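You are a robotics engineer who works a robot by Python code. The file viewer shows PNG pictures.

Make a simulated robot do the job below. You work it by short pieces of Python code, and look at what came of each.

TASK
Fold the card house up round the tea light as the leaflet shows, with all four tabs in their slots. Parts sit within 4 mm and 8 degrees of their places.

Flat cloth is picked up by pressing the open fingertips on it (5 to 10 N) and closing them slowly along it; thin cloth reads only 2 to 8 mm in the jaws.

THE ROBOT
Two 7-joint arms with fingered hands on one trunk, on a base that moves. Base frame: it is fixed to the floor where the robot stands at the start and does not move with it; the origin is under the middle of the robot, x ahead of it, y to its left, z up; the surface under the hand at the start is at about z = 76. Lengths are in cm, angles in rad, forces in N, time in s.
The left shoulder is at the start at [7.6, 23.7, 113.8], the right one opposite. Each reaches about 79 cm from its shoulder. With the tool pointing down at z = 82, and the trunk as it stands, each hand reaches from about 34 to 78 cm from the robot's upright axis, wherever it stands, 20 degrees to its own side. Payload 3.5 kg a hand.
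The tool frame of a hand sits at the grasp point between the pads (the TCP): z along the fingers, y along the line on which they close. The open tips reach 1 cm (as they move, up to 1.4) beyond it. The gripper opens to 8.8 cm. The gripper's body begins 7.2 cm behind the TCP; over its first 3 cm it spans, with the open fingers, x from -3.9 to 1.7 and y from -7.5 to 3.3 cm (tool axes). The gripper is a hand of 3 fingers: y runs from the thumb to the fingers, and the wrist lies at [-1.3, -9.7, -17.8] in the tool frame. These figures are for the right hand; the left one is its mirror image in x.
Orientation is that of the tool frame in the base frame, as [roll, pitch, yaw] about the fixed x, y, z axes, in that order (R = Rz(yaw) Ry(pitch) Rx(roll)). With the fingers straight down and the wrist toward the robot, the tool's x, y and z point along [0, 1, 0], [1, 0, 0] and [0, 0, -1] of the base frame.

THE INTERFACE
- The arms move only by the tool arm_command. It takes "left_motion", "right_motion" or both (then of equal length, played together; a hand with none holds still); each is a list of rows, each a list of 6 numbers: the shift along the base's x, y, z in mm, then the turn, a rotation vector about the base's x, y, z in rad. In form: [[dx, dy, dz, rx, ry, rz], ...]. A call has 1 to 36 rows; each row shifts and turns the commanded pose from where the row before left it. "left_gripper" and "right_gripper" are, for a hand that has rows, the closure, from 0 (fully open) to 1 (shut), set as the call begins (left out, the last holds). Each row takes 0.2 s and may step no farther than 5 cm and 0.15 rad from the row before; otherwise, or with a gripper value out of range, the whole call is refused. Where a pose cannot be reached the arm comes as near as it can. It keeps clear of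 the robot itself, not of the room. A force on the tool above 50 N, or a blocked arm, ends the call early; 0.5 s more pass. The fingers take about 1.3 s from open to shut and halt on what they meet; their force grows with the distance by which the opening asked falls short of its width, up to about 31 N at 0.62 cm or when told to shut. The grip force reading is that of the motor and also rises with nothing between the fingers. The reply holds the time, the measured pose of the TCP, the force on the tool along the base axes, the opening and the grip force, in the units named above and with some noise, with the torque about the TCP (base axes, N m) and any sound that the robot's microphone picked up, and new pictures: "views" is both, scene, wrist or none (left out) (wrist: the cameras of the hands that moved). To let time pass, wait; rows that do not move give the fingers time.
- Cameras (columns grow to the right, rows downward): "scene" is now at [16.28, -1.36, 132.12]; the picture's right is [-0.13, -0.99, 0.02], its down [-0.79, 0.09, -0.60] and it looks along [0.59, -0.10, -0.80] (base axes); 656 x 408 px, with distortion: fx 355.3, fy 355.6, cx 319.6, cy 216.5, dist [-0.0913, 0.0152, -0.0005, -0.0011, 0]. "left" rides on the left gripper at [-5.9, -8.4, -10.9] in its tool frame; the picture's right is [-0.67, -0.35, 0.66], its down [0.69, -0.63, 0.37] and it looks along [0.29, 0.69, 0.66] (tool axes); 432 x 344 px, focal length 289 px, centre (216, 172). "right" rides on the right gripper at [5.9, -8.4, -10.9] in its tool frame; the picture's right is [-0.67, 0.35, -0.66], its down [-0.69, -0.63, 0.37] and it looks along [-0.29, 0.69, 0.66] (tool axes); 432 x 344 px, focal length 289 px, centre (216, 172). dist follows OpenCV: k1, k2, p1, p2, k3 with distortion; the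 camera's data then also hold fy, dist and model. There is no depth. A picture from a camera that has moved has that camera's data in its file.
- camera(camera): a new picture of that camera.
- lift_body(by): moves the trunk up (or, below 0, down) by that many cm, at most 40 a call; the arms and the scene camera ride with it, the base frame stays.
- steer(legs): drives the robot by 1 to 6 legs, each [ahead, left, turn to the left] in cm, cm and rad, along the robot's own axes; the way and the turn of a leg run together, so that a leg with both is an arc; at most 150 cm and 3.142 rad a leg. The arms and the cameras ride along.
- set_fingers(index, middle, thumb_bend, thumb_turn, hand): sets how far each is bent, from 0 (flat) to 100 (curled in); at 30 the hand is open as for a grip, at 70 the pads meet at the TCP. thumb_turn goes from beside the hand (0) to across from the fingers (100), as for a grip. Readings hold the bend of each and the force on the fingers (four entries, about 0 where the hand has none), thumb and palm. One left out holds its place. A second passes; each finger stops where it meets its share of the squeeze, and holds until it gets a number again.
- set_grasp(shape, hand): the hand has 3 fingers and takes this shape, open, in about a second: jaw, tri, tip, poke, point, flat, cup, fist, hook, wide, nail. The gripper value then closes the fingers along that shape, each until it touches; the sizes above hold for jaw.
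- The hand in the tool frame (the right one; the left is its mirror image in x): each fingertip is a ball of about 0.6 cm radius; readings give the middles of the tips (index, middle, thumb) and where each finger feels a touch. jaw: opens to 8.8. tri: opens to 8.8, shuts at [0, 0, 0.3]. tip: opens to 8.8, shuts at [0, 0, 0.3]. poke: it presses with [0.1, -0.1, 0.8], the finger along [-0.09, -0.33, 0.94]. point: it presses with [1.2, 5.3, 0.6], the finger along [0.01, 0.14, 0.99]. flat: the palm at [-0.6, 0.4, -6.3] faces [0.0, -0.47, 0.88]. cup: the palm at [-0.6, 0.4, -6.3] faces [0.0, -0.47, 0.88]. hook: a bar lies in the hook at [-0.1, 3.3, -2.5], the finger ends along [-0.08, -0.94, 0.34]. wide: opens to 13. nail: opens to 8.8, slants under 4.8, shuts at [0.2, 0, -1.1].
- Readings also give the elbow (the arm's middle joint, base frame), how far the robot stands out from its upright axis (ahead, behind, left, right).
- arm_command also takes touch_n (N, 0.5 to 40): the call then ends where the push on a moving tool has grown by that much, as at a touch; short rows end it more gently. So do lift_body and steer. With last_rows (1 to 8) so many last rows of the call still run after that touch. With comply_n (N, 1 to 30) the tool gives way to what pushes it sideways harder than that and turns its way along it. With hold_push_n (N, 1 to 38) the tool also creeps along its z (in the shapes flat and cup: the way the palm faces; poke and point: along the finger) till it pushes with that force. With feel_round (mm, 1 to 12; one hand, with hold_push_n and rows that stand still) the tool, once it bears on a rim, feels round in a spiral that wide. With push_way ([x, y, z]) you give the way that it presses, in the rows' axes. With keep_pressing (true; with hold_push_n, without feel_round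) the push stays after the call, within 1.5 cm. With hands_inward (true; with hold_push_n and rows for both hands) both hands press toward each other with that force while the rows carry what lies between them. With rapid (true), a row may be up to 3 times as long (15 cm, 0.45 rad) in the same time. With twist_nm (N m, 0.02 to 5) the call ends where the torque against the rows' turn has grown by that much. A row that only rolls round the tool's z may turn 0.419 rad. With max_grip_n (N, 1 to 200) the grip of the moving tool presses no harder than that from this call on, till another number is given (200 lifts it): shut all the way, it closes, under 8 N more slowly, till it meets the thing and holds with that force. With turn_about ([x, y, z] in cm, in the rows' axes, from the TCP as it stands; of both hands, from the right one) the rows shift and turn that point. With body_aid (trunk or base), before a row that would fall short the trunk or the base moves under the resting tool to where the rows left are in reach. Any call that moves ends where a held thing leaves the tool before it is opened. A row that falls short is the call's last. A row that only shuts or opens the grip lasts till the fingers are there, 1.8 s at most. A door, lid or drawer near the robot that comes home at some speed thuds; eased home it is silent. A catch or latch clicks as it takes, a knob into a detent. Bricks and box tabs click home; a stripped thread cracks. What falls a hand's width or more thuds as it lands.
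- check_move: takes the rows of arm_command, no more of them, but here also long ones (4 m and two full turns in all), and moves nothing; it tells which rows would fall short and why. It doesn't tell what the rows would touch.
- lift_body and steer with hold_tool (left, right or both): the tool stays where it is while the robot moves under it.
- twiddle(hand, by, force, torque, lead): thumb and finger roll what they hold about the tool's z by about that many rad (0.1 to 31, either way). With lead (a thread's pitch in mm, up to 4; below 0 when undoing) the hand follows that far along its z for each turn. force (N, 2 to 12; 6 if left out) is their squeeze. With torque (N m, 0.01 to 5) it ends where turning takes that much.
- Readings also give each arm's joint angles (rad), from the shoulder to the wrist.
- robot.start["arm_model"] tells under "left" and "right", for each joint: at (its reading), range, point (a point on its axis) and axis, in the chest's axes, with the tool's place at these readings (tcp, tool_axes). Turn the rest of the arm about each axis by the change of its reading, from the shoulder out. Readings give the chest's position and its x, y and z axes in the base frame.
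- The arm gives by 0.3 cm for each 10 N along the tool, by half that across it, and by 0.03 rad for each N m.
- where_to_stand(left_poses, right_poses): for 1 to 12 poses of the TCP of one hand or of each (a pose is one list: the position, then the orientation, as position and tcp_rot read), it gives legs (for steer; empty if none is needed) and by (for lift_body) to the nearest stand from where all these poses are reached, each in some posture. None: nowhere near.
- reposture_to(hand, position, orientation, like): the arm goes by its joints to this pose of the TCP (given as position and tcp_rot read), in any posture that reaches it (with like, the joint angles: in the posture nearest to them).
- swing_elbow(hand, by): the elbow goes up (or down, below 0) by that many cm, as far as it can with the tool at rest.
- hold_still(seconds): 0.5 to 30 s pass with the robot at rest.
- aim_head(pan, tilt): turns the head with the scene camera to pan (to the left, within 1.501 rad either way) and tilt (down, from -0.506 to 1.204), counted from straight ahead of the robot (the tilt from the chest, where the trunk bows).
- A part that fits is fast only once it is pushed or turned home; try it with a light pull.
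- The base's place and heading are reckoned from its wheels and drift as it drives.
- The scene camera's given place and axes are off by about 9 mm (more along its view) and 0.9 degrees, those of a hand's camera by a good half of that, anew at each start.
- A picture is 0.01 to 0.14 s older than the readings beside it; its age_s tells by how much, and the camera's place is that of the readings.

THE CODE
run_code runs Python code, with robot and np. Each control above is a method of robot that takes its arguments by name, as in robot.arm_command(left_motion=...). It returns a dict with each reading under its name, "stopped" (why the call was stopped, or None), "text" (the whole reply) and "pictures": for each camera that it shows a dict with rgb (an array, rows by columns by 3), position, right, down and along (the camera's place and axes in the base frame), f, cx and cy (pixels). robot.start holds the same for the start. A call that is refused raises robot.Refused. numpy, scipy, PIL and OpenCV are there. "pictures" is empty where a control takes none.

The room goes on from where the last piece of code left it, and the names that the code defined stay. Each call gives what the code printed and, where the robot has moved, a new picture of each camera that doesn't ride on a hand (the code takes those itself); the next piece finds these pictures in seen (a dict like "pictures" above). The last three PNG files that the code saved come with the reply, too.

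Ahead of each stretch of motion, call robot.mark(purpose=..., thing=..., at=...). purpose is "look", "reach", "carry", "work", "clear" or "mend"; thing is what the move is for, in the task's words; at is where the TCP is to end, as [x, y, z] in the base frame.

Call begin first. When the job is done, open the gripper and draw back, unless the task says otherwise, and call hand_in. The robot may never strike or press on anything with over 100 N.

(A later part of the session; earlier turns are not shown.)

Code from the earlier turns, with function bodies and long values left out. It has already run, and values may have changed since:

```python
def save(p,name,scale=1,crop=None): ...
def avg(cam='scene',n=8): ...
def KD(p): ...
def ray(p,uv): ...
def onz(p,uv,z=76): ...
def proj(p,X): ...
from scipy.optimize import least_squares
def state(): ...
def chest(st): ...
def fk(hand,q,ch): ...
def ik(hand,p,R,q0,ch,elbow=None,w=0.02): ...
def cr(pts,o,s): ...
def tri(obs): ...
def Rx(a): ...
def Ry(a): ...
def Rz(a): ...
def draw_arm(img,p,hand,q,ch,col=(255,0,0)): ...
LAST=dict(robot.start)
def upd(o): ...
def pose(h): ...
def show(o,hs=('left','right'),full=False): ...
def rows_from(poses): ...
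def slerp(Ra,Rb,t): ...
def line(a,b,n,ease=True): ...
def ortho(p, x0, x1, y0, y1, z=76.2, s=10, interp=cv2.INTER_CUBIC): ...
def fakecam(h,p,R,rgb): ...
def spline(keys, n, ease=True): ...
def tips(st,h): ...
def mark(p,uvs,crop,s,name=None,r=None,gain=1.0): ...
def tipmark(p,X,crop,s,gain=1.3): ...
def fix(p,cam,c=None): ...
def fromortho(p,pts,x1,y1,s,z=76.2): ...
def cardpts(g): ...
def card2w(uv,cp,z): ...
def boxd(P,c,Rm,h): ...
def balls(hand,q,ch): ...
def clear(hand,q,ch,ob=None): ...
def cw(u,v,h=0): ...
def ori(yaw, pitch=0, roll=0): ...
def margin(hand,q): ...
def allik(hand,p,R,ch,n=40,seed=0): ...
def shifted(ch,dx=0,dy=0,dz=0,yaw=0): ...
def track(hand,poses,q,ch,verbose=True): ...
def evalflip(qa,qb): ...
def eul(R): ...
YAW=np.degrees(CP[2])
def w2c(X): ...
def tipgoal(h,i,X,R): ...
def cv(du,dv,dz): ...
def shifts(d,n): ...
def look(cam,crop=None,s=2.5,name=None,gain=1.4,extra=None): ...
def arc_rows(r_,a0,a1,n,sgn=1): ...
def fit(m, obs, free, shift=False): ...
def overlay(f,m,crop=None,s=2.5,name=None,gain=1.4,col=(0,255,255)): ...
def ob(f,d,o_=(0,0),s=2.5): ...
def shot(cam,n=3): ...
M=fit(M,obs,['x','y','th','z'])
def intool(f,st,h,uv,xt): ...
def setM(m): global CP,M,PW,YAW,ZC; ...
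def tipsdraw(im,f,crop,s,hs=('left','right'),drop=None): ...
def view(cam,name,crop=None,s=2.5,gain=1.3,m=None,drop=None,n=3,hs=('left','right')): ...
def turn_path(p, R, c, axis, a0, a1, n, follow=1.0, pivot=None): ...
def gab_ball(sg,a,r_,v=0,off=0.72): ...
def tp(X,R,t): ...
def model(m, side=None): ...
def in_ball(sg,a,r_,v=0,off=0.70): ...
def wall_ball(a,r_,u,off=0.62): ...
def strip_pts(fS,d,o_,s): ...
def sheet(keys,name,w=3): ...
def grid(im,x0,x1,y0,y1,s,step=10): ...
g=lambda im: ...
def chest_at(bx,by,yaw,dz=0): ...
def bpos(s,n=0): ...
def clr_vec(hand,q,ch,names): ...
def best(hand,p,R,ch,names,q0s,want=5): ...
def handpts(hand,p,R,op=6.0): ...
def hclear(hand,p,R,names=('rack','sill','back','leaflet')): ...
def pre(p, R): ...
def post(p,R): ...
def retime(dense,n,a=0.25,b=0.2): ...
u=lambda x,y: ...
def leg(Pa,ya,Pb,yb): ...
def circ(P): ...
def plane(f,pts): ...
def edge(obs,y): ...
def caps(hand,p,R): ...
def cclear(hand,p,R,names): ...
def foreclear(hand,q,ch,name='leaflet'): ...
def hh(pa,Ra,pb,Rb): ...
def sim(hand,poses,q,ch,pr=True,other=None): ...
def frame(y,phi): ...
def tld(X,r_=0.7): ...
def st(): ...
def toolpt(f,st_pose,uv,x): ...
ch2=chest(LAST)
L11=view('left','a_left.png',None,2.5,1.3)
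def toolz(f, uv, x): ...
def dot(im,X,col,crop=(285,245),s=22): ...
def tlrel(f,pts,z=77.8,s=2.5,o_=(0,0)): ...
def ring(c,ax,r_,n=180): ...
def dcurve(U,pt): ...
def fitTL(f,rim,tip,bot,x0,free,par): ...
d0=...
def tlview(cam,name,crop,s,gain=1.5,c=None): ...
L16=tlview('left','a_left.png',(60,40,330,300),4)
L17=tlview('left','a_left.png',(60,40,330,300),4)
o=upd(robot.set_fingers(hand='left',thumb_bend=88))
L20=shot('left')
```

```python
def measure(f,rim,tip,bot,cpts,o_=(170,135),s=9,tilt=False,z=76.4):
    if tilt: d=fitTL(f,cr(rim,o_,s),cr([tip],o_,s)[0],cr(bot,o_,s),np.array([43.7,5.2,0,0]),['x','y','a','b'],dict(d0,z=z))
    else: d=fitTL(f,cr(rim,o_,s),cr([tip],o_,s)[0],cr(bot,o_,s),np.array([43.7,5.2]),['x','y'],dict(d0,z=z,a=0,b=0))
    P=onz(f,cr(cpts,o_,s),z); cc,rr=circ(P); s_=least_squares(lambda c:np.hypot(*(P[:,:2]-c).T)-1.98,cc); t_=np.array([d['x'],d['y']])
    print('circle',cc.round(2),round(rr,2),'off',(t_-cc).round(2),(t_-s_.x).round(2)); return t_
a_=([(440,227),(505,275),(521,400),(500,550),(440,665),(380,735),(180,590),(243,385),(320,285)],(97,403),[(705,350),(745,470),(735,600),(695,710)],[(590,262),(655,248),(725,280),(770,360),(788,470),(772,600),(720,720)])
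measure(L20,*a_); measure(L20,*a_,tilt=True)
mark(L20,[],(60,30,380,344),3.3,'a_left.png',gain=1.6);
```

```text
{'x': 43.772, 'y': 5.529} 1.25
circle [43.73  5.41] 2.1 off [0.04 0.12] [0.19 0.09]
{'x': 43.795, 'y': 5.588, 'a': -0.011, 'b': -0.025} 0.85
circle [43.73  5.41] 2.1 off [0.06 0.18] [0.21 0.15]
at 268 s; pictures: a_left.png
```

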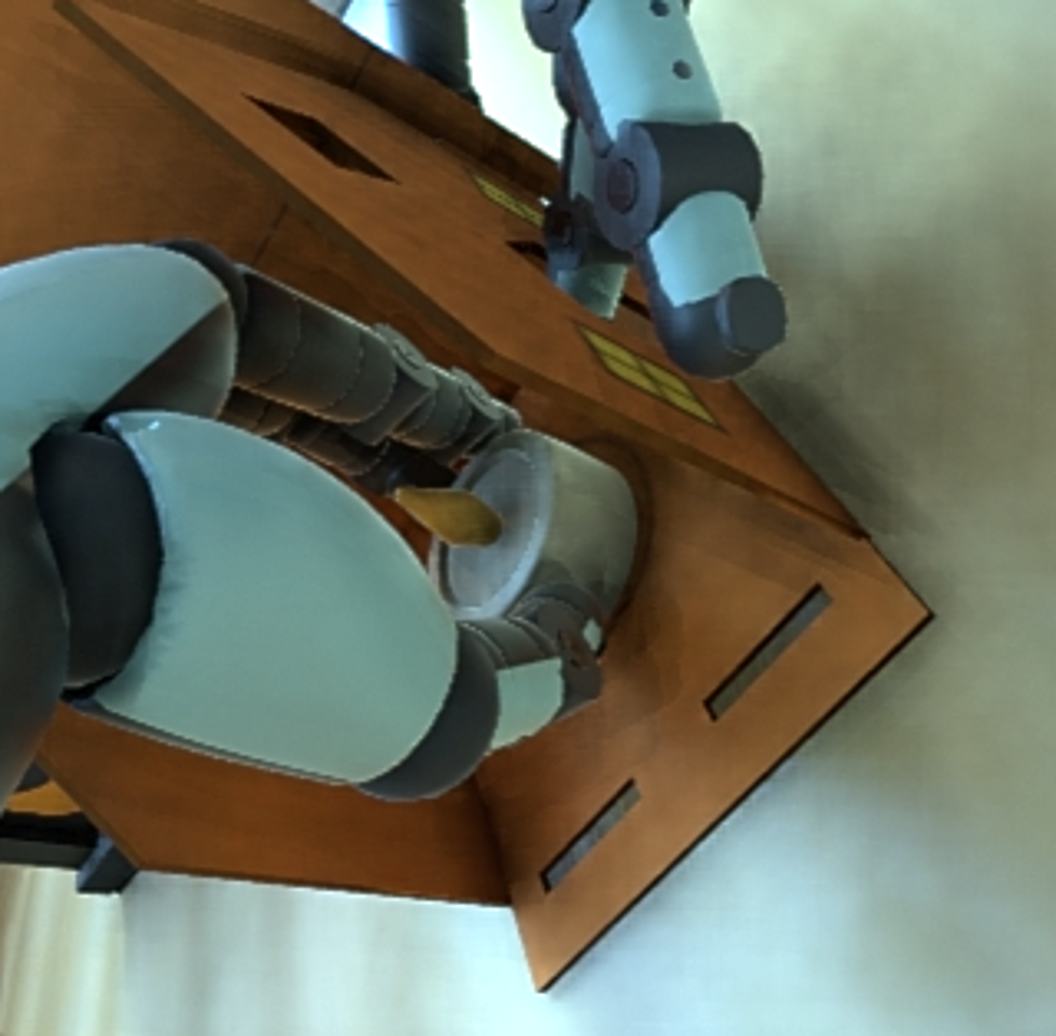

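```python
o=upd(robot.arm_command(left_motion=shifts([-0.1,-0.2,0.03],3))); show(o,['left']); print(LAST['left_fingertips'],o.get('left_touch'))
L21=shot('left'); mark(L21,[],(170,135,280,245),9,'c.png',gain=2.2);
```

```text
t 268.8 stopped None
left pos [43.57, 7.22, 77.29] rot [3.036, -0.162, 0.023] F [-0.6, 0.1, -0.2] open 3.15 grip 3.0 ff [0.9, 2.1, 0.0, 0.1, 2.6, 0.0] elbow [14.5, 27.06, 95.63] q [0.438, 0.311, -0.351, 1.388, 1.524, -1.482, -0.942]
  | left joints allow a turn about the tool's z of: [4.538, -1.222]
[[-0.49, 4.71, 0.26], [0.9, 4.38, 0.28], [-0.32, 0.13, -0.19]] [[-0.52, 4.15, -0.22], [0.68, 3.79, 0.19], [-0.31, 0.6, -0.12]]
at 269 s; pictures: scene, c.png
```

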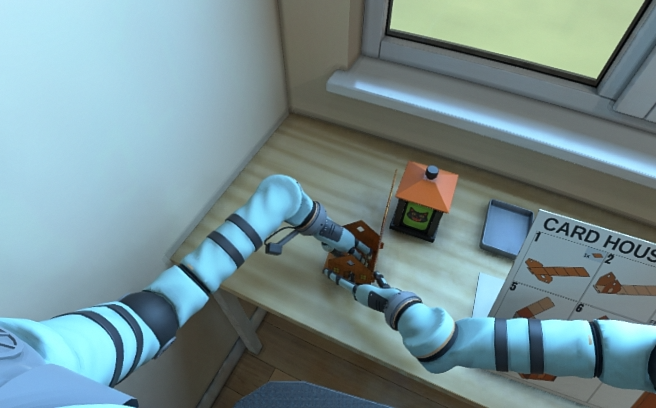

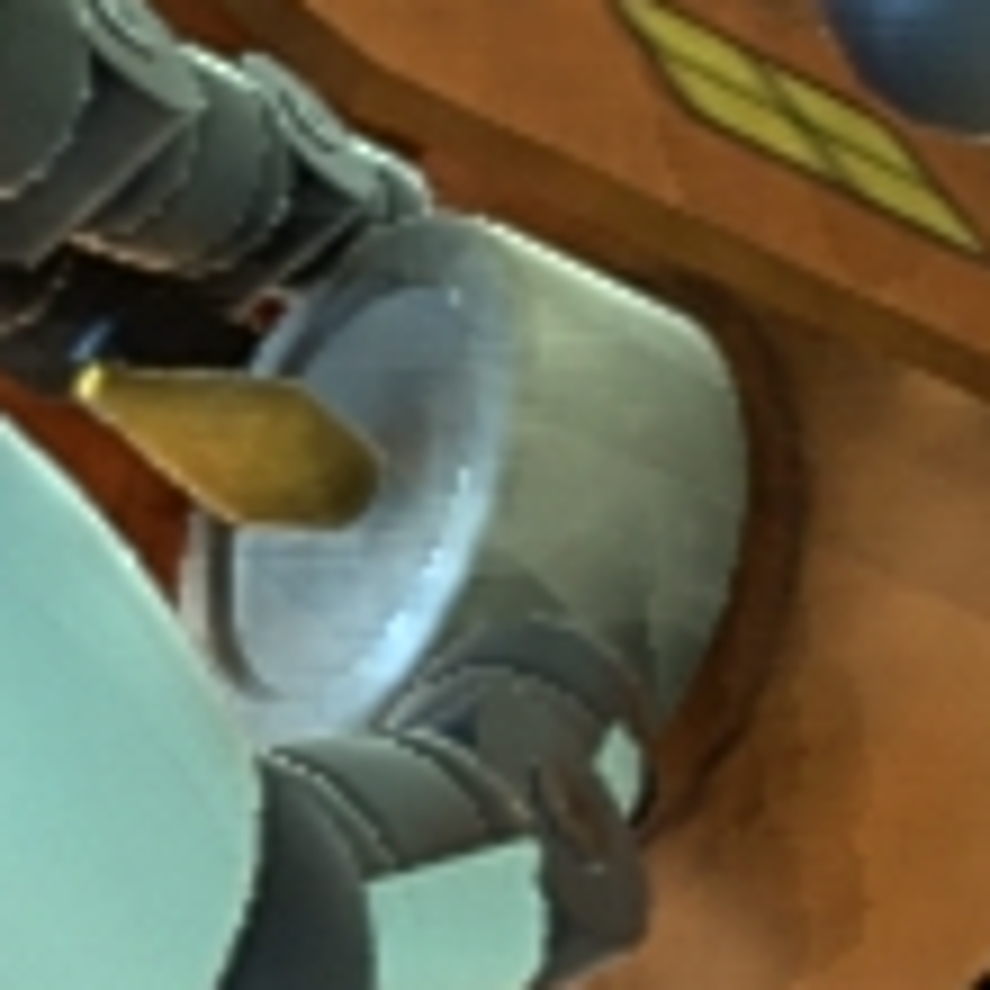

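```python
robot.mark(purpose='clear',thing='tea light',at=[43.5,9,92])
o=upd(robot.set_fingers(hand='left',index=30,middle=31,thumb_bend=64)); show(o,['left']); print(LAST['left_fingertips'],o.get('left_touch')); print(w2c(tips(LAST,'left')).round(2))
L22=shot('left'); mark(L22,[],(170,135,280,245),9,'c.png',gain=2.2);
```

```text
t 270.1 stopped None
left pos [43.57, 7.22, 77.31] rot [3.036, -0.162, 0.021] F [-0.1, 0.4, 0.1] open 4.05 grip 0.1 ff [0.2, 0.0, 0.1, 0.1, 0.0, 0.0] elbow [14.5, 27.06, 95.63] q [0.438, 0.311, -0.351, 1.388, 1.524, -1.482, -0.942]
[[-0.49, 4.59, 0.32], [0.9, 4.93, 0.3], [0.04, -0.96, 0.04]] None
[[-0.48 -2.48  1.17]
 [ 0.88 -2.81  1.45]
 [ 0.08  3.07  0.96]]
at 270 s; pictures: scene, c.png
```

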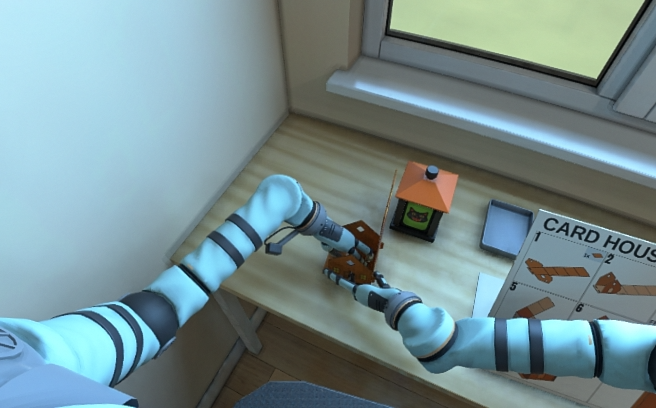

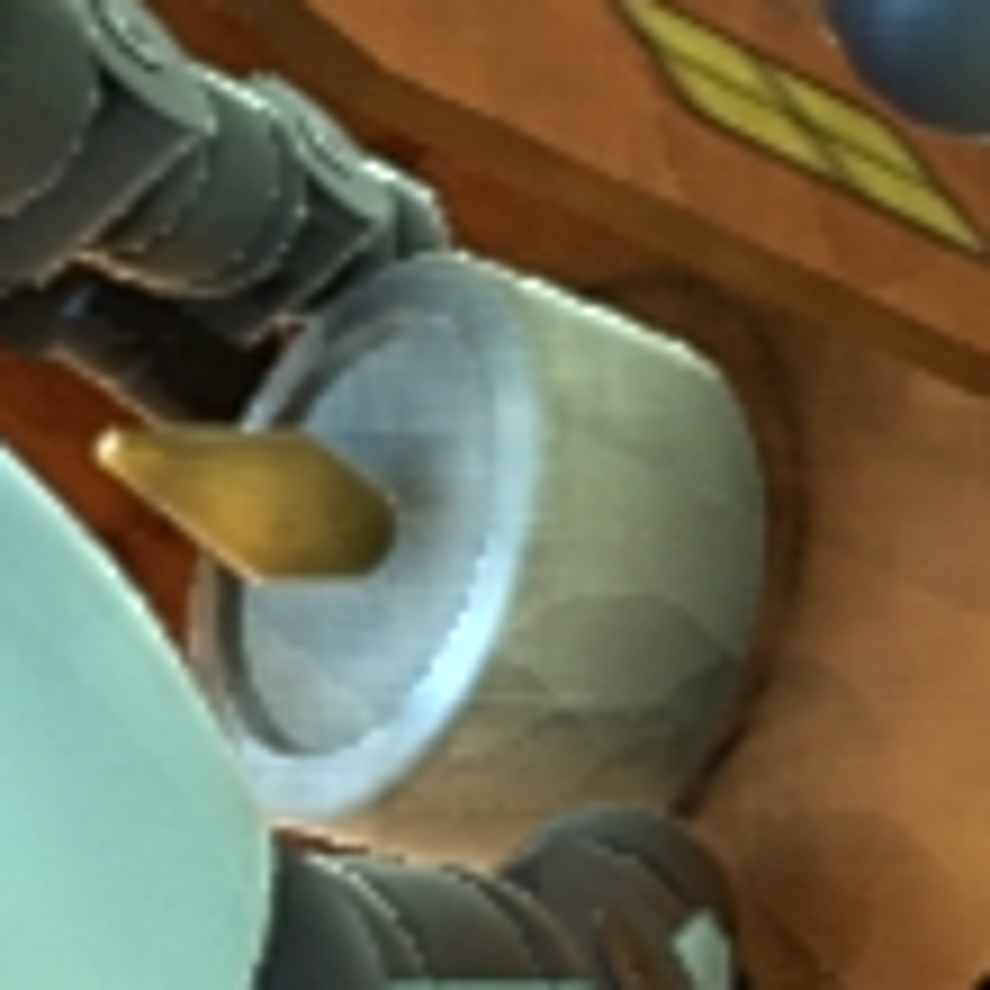

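```python
o=upd(robot.hold_still(seconds=0.5)); print(LAST['left_fingertips'],LAST['left_finger forces'],LAST['left_bend'])
a_=([(450,253),(515,300),(541,430),(520,580),(460,710),(390,790),(310,824),(190,620),(243,425),(320,305)],(107,447),[(722,375),(765,520),(750,660),(705,770)],[(600,295),(675,275),(740,305),(785,385),(804,490),(790,610),(745,730),(690,810)])
measure(L22,*a_); measure(L22,*a_,tilt=True)
L23=shot('left'); mark(L23,[],(170,135,280,245),9,'c.png',gain=2.2); mark(L23,[],(60,30,380,344),3.3,'a_left.png',gain=1.6);
```

```text
[[-0.46, 4.53, 0.34], [1.01, 4.94, 0.32], [0.03, -1.11, 0.12]] [0.0, 0.0, 0.0, 0.0, 0.0, 0.0] [34.0, 31.0, 64.0, 100.0]
{'x': 43.691, 'y': 5.501} 0.85
circle [43.58  5.35] 2.04 off [0.11 0.16] [0.18 0.13]
{'x': 43.675, 'y': 5.46, 'a': 0.008, 'b': 0.018} 0.68
circle [43.58  5.35] 2.04 off [0.1  0.11] [0.16 0.09]
at 271 s; pictures: scene, c.png, a_left.png
```

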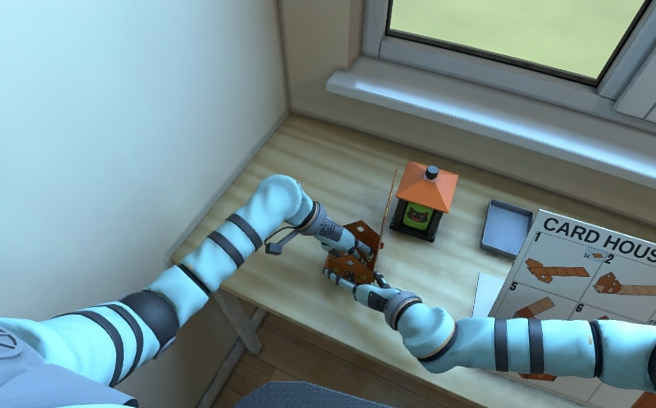

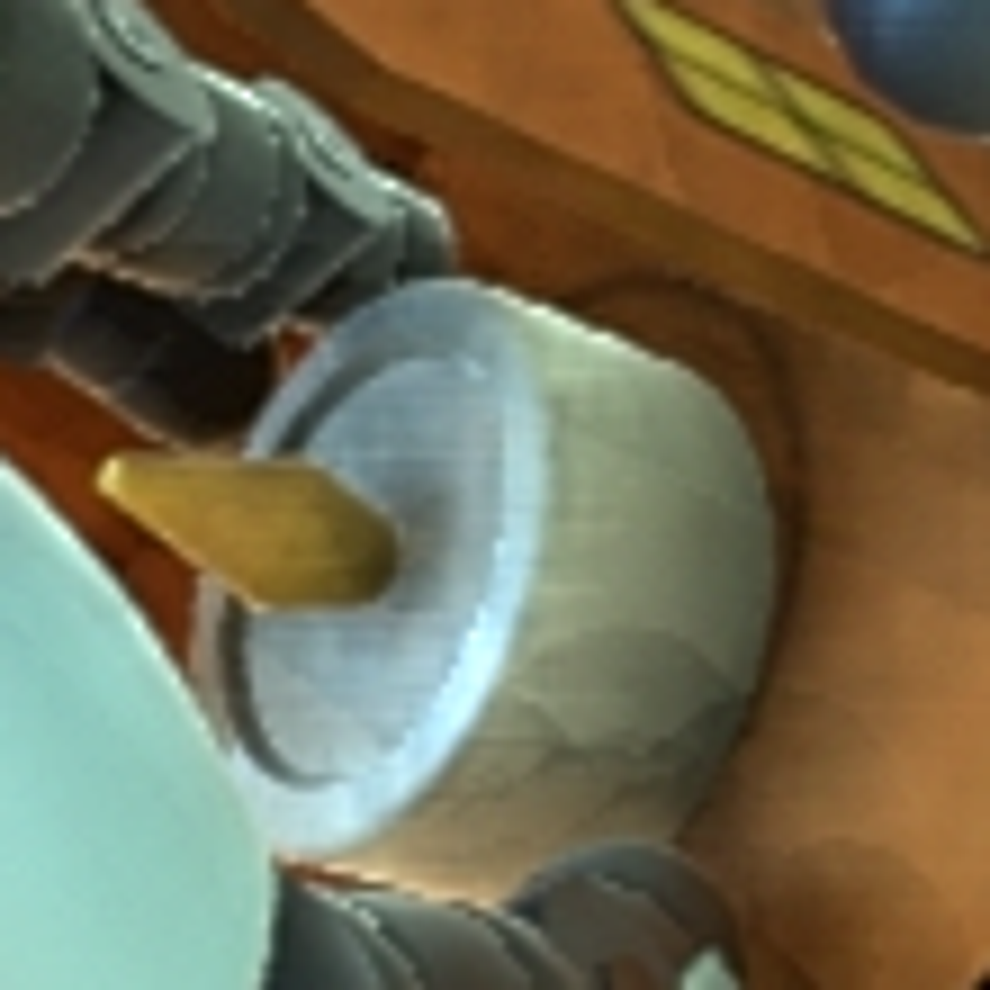

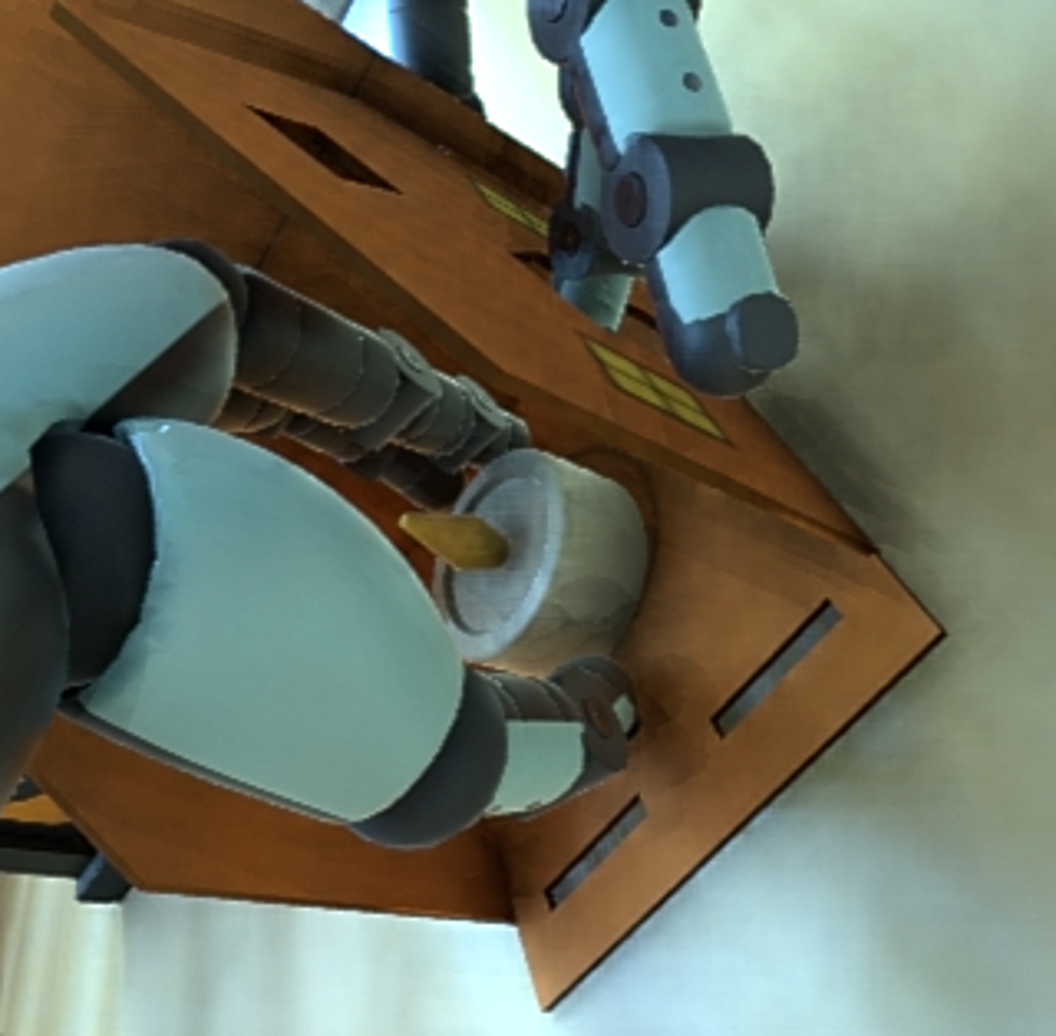

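```python
a_=([(455,280),(522,325),(549,450),(528,600),(465,740),(395,820),(320,858),(193,640),(247,450),(325,335)],(108,478),[(728,395),(774,540),(760,680),(712,790)],[(600,295),(675,275),(740,305),(785,385),(804,490),(790,610)])
t_=measure(L23,*a_)
robot.mark(purpose='mend',thing='tea light',at=[44.2,7.3,77.4])
o=upd(robot.arm_command(left_motion=shifts([0.7,0.0,0.1],4),max_grip_n=8)); show(o,['left']); print(w2c(tips(LAST,'left')).round(2))
L24=shot('left'); mark(L24,[],(170,125,280,235),9,'c.png',gain=2.2); mark(L24,[],(60,30,380,344),3.3,'a_left.png',gain=1.6);
```

```text
{'x': 43.728, 'y': 5.72} 0.65
circle [43.51  5.35] 1.98 off [0.22 0.37] [0.22 0.37]
t 271.7 stopped None
left pos [44.21, 7.3, 77.42] rot [3.036, -0.162, 0.021] F [0.7, -0.7, 0.3] open 4.62 grip 0.0 ff [0.0, 0.0, 0.1, 0.0, 0.0, 0.0] elbow [15.02, 27.21, 95.62] q [0.459, 0.307, -0.349, 1.358, 1.531, -1.48, -0.953]
  | left joints allow a turn about the tool's z of: [4.538, -1.396]
[[ 0.08 -2.63  1.38]
 [ 1.64 -2.75  1.56]
 [ 0.62  3.33  0.9 ]]
at 272 s; pictures: scene, c.png, a_left.png
```

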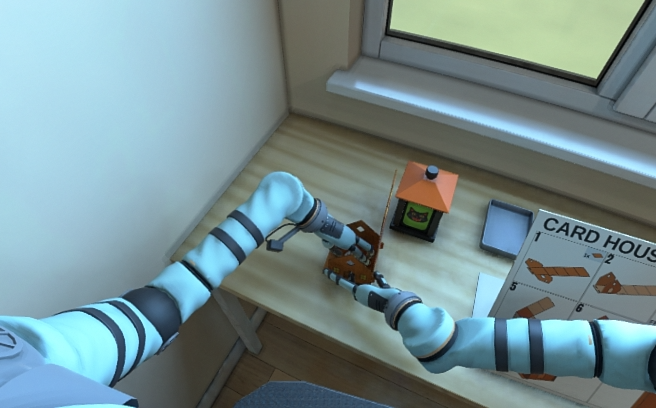

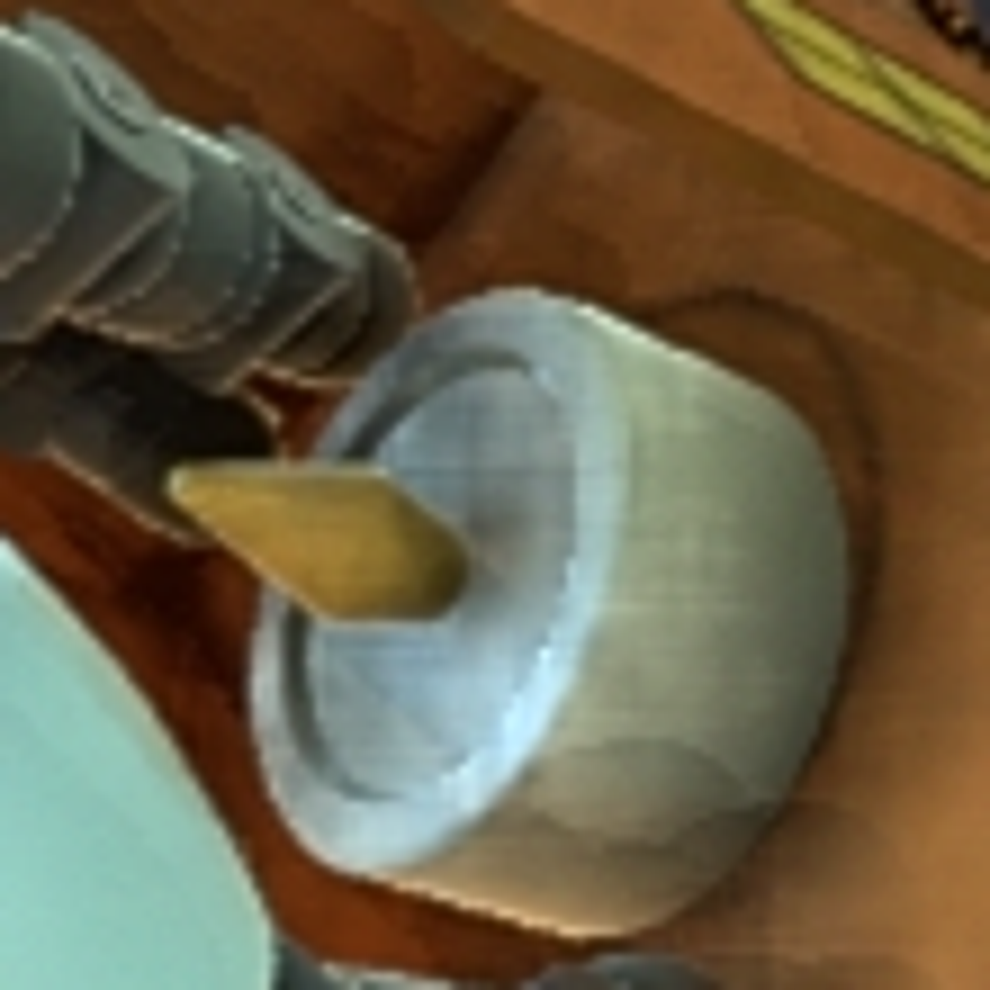

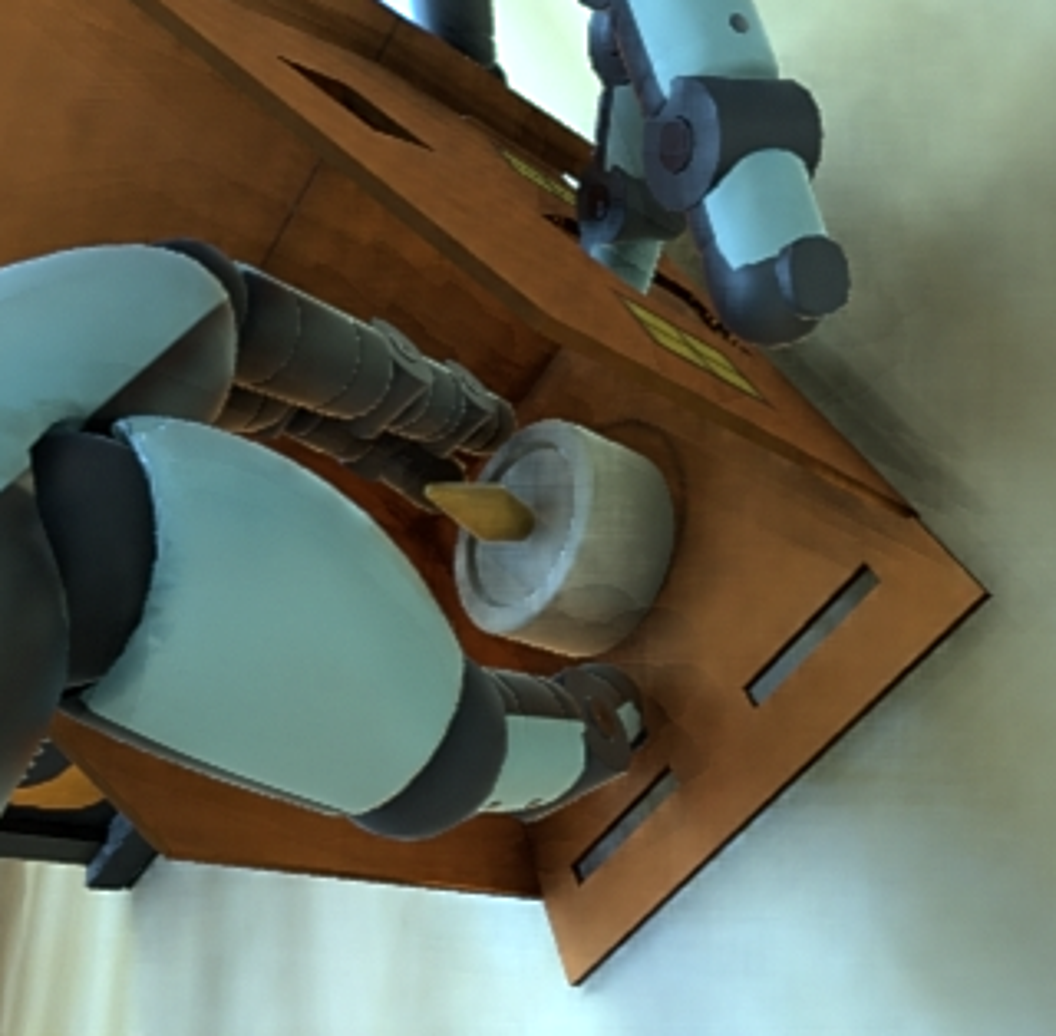

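```python
o=upd(robot.set_fingers(hand='left',thumb_bend=74)); show(o,['left']); print(LAST['left_fingertips'],LAST['left_bend']); print(w2c(tips(LAST,'left')).round(2))
L25=shot('left'); mark(L25,[],(170,125,280,235),9,'c.png',gain=2.2);
```

```text
t 272.5 stopped None
left pos [44.22, 7.29, 77.44] rot [3.036, -0.162, 0.021] F [0.1, 0.4, 1.2] open 3.34 grip 0.4 ff [0.0, 0.0, 0.0, 0.0, 0.0, 0.0] elbow [15.02, 27.21, 95.62] q [0.459, 0.307, -0.349, 1.36, 1.529, -1.48, -0.953]
[[-0.56, 4.82, 0.24], [1.01, 4.94, 0.32], [-0.16, 0.09, -0.01]] [30.0, 31.0, 76.0, 100.0]
[[ 0.09 -2.64  1.4 ]
 [ 1.65 -2.76  1.58]
 [ 0.51  2.09  1.21]]
at 273 s; pictures: scene, c.png
```

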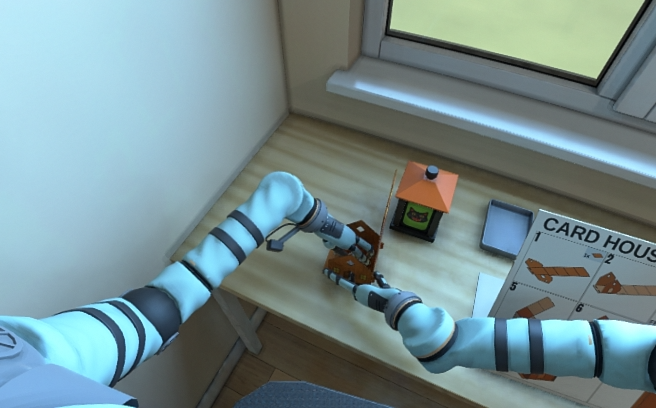

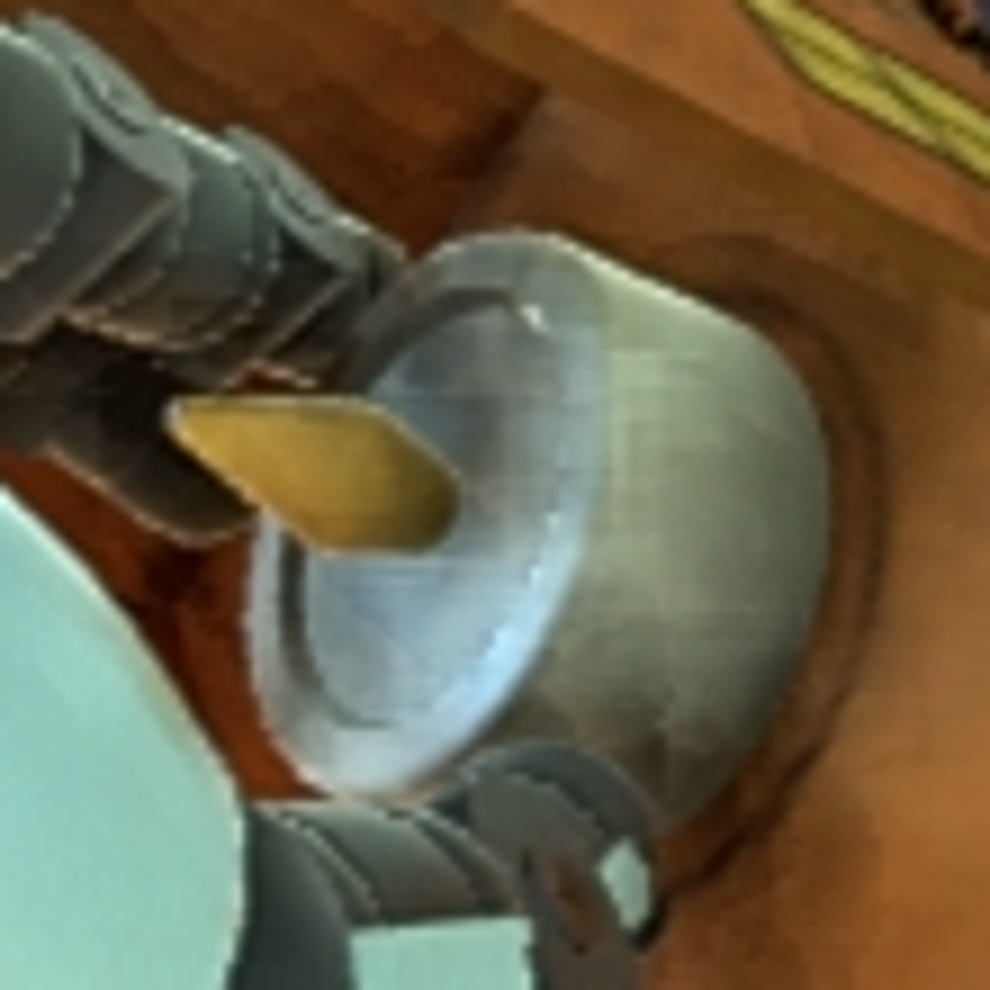

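```python
robot.mark(purpose='clear',thing='tea light',at=[43.5,9,92])
o=upd(robot.set_fingers(hand='left',thumb_bend=62)); print(LAST['left_fingertips'],LAST['left_bend']); print(w2c(tips(LAST,'left')).round(2))
L26=shot('left'); mark(L26,[],(170,125,280,235),9,'c.png',gain=2.2);
```

```text
[[-0.56, 4.82, 0.24], [1.01, 4.94, 0.32], [-0.05, -1.26, 0.3]] [30.0, 31.0, 64.0, 100.0]
[[ 0.09 -2.64  1.4 ]
 [ 1.65 -2.76  1.58]
 [ 0.69  3.4   0.79]]
at 274 s; pictures: scene, c.png
```

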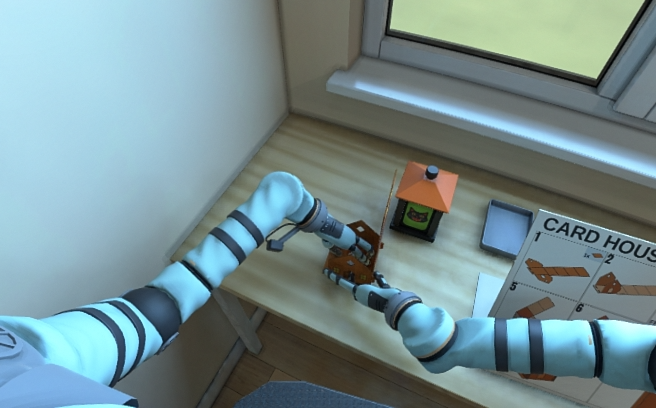

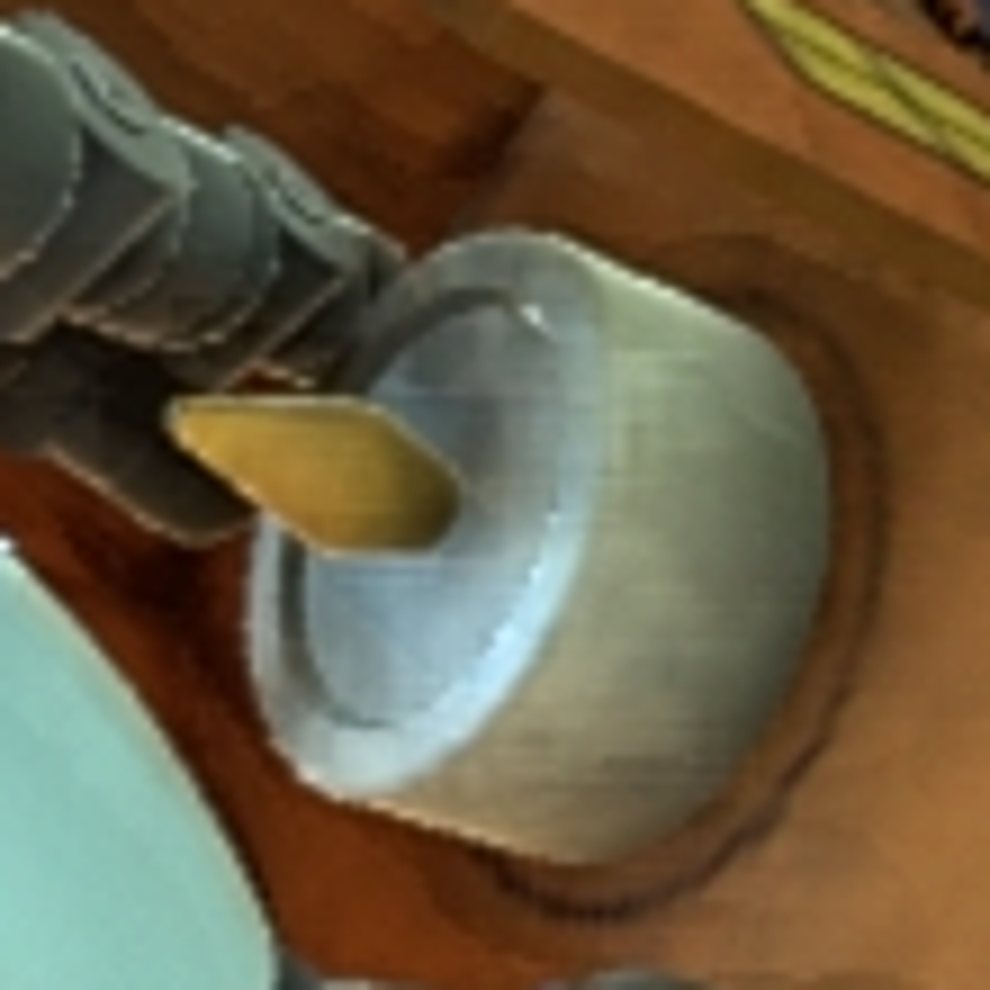

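```python
a_=([(525,230),(590,285),(610,400),(590,550),(520,690),(450,765),(370,803),(290,765),(246,630),(262,510),(345,360),(430,265)],(175,418),[(785,362),(828,490),(812,630),(750,760),(670,840),(590,864)],[(750,290),(830,335),(875,430),(884,540),(850,690),(790,790),(700,880),(610,915),(510,885)])
measure(L26,*a_,o_=(170,125))
mark(L24,[],(240,60,340,150),10,'a.png',gain=1.6); mark(L16,[],(220,50,300,135),11,'b.png',gain=1.6);
print(w2c(tips(LAST,'right')).round(2))
X,e=tri([(L24,cr([(770,285)],(60,30),3.3)[0]),(L16,cr([(803,277)],(60,40),4)[0]),(L17,cr([(868,395)],(60,40),4)[0]),(L11,cr([(240,385)],(170,150),9)[0])]); print(w2c(X),e)
```

```text
{'x': 43.555, 'y': 5.322} 1.46
circle [43.48  5.41] 2.04 off [ 0.08 -0.09] [ 0.11 -0.15]
[[-3.64 -0.86  2.29]
 [-5.51  4.06  4.05]
 [-2.87 -5.22  2.95]]
[[-5.52   4.846  4.504]] [array([-1. , -0.3]), array([1.9, 0.7]), array([1.2, 0.8]), array([-1. , -0.6])]
at 274 s; pictures: a.png, b.png
```

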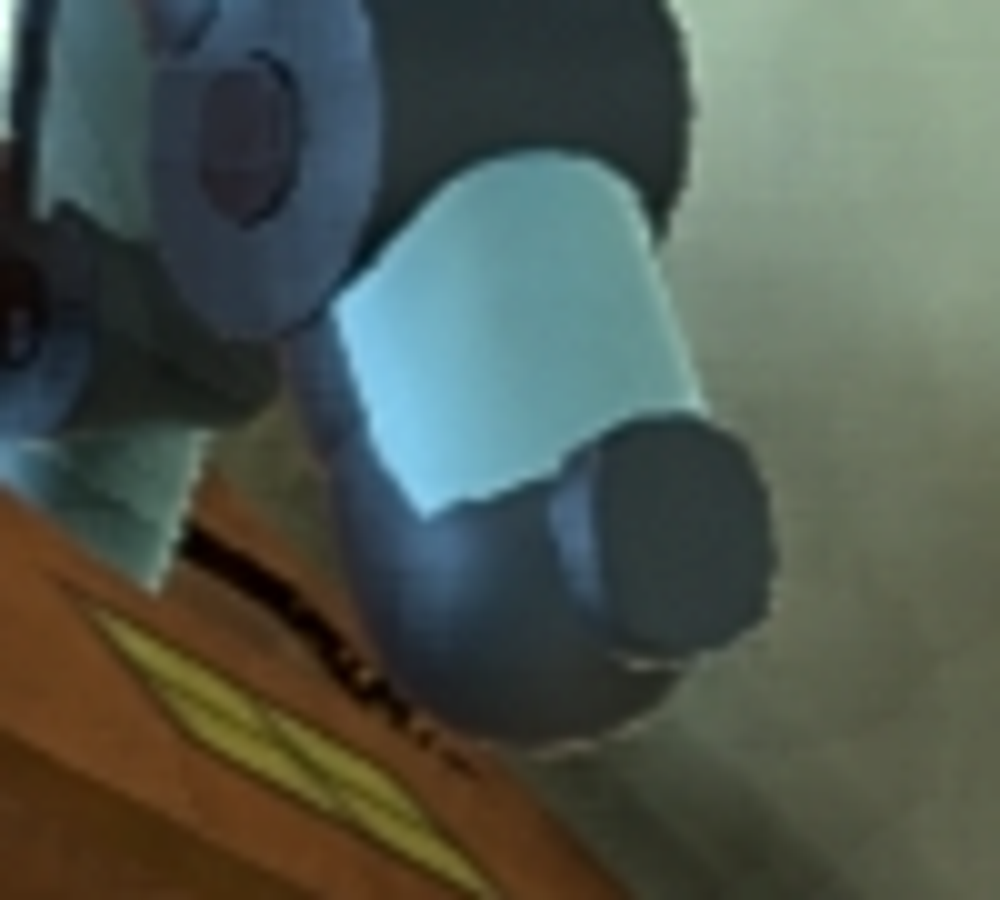

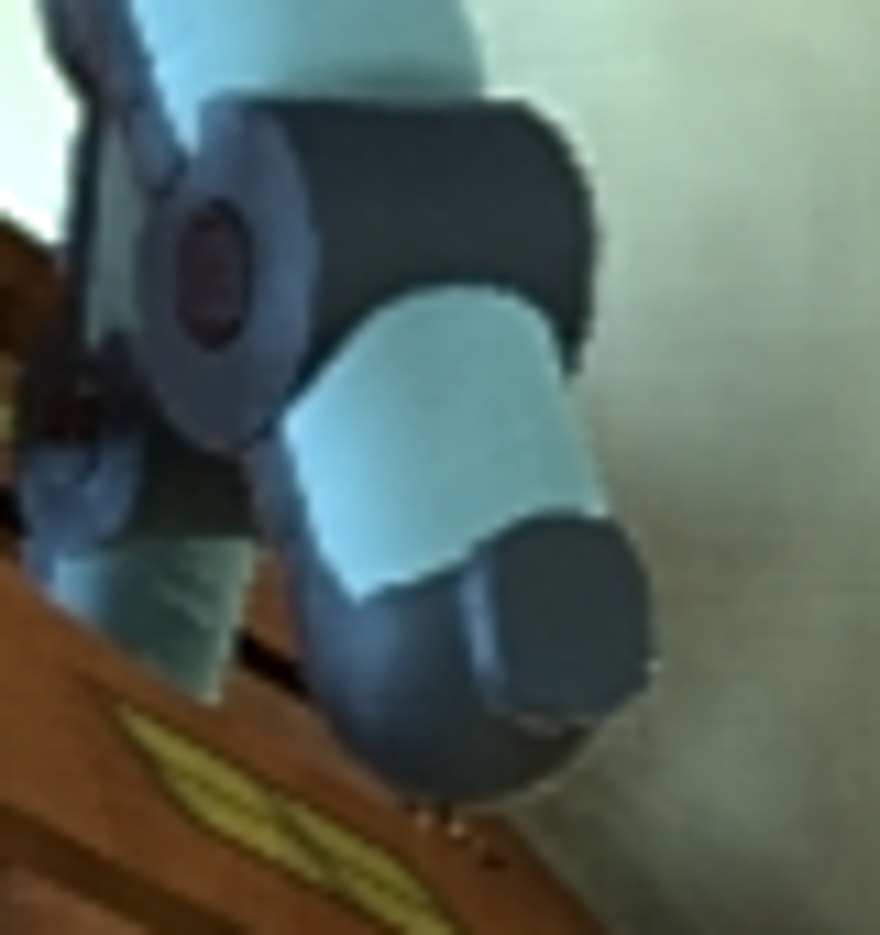

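```python
pL,RL=pose('left'); qL=np.array(LAST['left_joint angles'])
RW0=ori(YAW-90,0,3)
top=tp(cw(-1.3,-4.6,26.8),RW0,[0.2,4.9,0.3])
kU=[(pL,RL),(pL+[0,0,2.0],RL),(pL+[-0.3,0.4,6],RL),(pL+[-0.9,1.0,13],slerp(RL,RW0,0.3)),(np.array([42.6,7.6,98.5]),slerp(RL,RW0,0.8)),(top[0]+[0,1.3,-0.4],RW0),top]
pU=retime(spline(kU,600,ease=False),20,a=0.3,b=0.25); rowsU=rows_from(pU); print(np.linalg.norm(np.array(rowsU)[:,:3],axis=1).round(0))
for p_,R_ in pU[::2]: print(p_.round(1),w2c(p_+np.array([[-0.5,4.85,0.3],[1,4.95,0.3],[0.9,6.2,-3]])@R_.T).round(1).tolist())
_,res=sim('left',pU[::4],qL,ch2); 
c=robot.check_move(left_motion=rowsU); print(c['text'])
if 'every row is in reach' in c['text'] and res[3]>4:
    robot.mark(purpose='reach',thing='roof of the card house',at=[float(a) for a in top[0]])
    o=upd(robot.arm_command(left_motion=rowsU,max_grip_n=200)); show(o)
    L27=view('left','a_left.png',None,2.5,1.4); S9=view('scene','b.png',(280,130,420,300),6,1.4)
```

```text
[ 4.  7. 10. 13. 16. 17. 16. 17. 16. 16. 16. 16. 16. 16. 16. 18. 17. 10.  8.  7.]
[44.2  7.3 77.4] [[0.2, -2.7, 1.3], [1.6, -2.8, 1.6], [1.0, -3.7, 5.0]]
[44.2  7.3 78.6] [[0.2, -2.7, 2.5], [1.6, -2.8, 2.7], [1.0, -3.7, 6.1]]
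[44.2  7.4 80.9] [[0.1, -2.6, 4.8], [1.6, -2.7, 5.0], [0.9, -3.6, 8.4]]
[43.9  7.8 84.1] [[-0.2, -2.2, 8.0], [1.3, -2.3, 8.3], [0.6, -3.2, 11.6]]
[43.6  8.1 87.4] [[-0.5, -1.8, 11.2], [1.0, -1.9, 11.5], [0.4, -2.9, 14.8]]
[43.3  8.3 90.6] [[-0.7, -1.7, 14.4], [0.8, -1.8, 14.6], [0.2, -2.8, 17.9]]
[43.   8.1 93.7] [[-1.0, -1.8, 17.4], [0.5, -1.9, 17.6], [0.0, -3.0, 20.9]]
[42.8  7.8 96.9] [[-1.3, -2.1, 20.4], [0.2, -2.2, 20.6], [-0.1, -3.4, 23.9]]
[ 42.4   7.4 100.2] [[-1.6, -2.5, 23.7], [-0.1, -2.6, 23.8], [-0.5, -3.8, 27.1]]
[ 42.1   6.7 102.8] [[-2.0, -3.2, 26.3], [-0.5, -3.3, 26.3], [-0.7, -4.5, 29.6]]
[ 42.1   5.4 103.3] [[-2.0, -4.5, 26.8], [-0.5, -4.6, 26.8], [-0.8, -5.9, 30.1]]
   [44.2  7.3 77.4] [ 0.46  0.31 -0.35  1.36  1.53 -1.48 -0.95] 0.0 [15. 27. 96.] leaf 33.7 wall 11.0
   [44.2  7.4 80.9] [ 0.48  0.35 -0.36  1.47  1.57 -1.55 -0.82] 0.0 [15. 28. 96.] leaf 33.8 wall 9.8
   [43.6  8.1 87.4] [ 0.53  0.46 -0.37  1.65  1.69 -1.66 -0.58] 0.0 [16. 31. 98.] leaf 34.6 wall 6.9
   [43.   8.1 93.7] [ 0.65  0.56 -0.42  1.76  1.83 -1.76 -0.33] 0.0 [ 19.  33. 102.] leaf 34.9 wall 4.4
   [ 42.4   7.4 100.2] [ 0.82  0.65 -0.47  1.82  1.98 -1.83 -0.09] 0.0 [ 23.  35. 106.] leaf 35.6 wall 2.7
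   [ 42.1   5.4 103.3] [ 0.92  0.65 -0.51  1.83  2.03 -1.85  0.02] 0.0 [ 25.  34. 108.] leaf 35.0 wall 3.3
every row is in reach
left fingertips at the last pose, as now bent (base frame): [[41.7, 0.4, 103.1], [43.2, 0.5, 103.1], [42.1, 6.6, 103.1]]
at 274 s; pictures: scene
```

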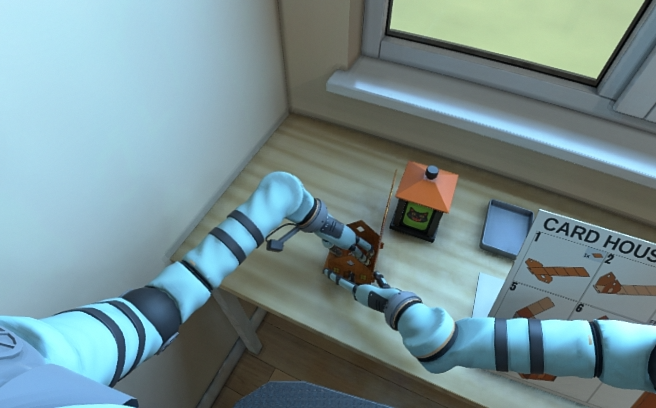

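```python
print(LAST['text'][:3000])
print(M)
f=shot('scene'); print(f.keys() if isinstance(f,dict) else f)
```

```text
t: 273.8
left_position: [44.22, 7.29, 77.44]
left_tcp_rot: [3.036, -0.162, 0.021]
left_wrist_force: [1.2, -0.1, 0.3]
left_mean force: [-0.02, -0.26, 0.04]
left_torque: [0.03, 0.01, 0.01]
left_opening: 4.77
left_grasp_force: 0.1
left_shape: fingers
left_bend: [30.0, 31.0, 64.0, 100.0]
left_finger forces: [0.0, 0.1, 0.0, 0.1, 0.0, 0.0]
left_fingertips: [[-0.56, 4.82, 0.24], [1.01, 4.94, 0.32], [-0.05, -1.26, 0.3]]
left_joint angles: [0.459, 0.307, -0.349, 1.36, 1.529, -1.48, -0.953]
left_elbow: [15.02, 27.21, 95.62]
right_position: [40.79, 0.38, 79.7]
right_tcp_rot: [-2.906, 1.072, -2.736]
right_wrist_force: [0.4, 0.7, 0.7]
right_mean force: [0.2, -0.04, 0.57]
right_torque: [0.04, 0.0, -0.03]
right_opening: 2.86
right_grasp_force: 2.7
right_shape: fingers
right_bend: [39.0, 0.0, 74.0, 98.0]
right_finger forces: [2.6, 0.1, 0.1, 0.1, 2.7, 0.0]
right_fingertips: [[0.69, 3.98, 0.29], [-0.91, 8.93, -1.65], [0.56, -0.49, 0.2]]
right_touch: [[0.8, 3.75, -0.24], -, [0.37, 0.07, -0.11]]
right_joint angles: [0.909, 0.525, -1.669, 1.717, -0.326, -0.834, 0.569]
right_elbow: [27.53, -36.19, 103.69]
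trunk travel left (down, up): [-29.2, 16.2]
robot x, y, heading: [-1.01, -5.25, 0.057]
stands out: [50.8, 24.4, 38.0, 39.9]
chest position: [-1.88, -4.9, 121.7]
chest axes: [[0.9956, 0.0576, -0.0736], [-0.0578, 0.9983, -0.0002], [0.0734, 0.0044, 0.9973]]
head pan, tilt: [0.302, 0.85]
{'x': 43.58757492025655, 'y': 5.097433400874742, 'z': 76.22, 'th': 1.1, 'gf': 90, 'gn': 90, 'a0': 90.5, 'a1': 1.4047980351694842, 'a2': 0, 'a3': 0, 'side': {'n': -1}, 'rx': 0, 'ry': 0}
dict_keys(['position', 'right', 'down', 'along', 'f', 'cx', 'cy', 'fy', 'dist', 'model', 'age_s', 'rgb'])
at 274 s; pictures: none, as the robot has not moved
```

```python
from PIL import Image
fs=shot('scene'); fl=shot('left'); fr=shot('right')
Image.fromarray(fs['rgb'].astype('uint8')).resize((1312,816),Image.LANCZOS).save('a_scene.png')
Image.fromarray(fl['rgb'].astype('uint8')).resize((864,688),Image.LANCZOS).save('a_left.png')
Image.fromarray(fr['rgb'].astype('uint8')).resize((864,688),Image.LANCZOS).save('a_right.png')
```

```text
at 274 s; pictures: a_scene.png, a_left.png, a_right.png
```

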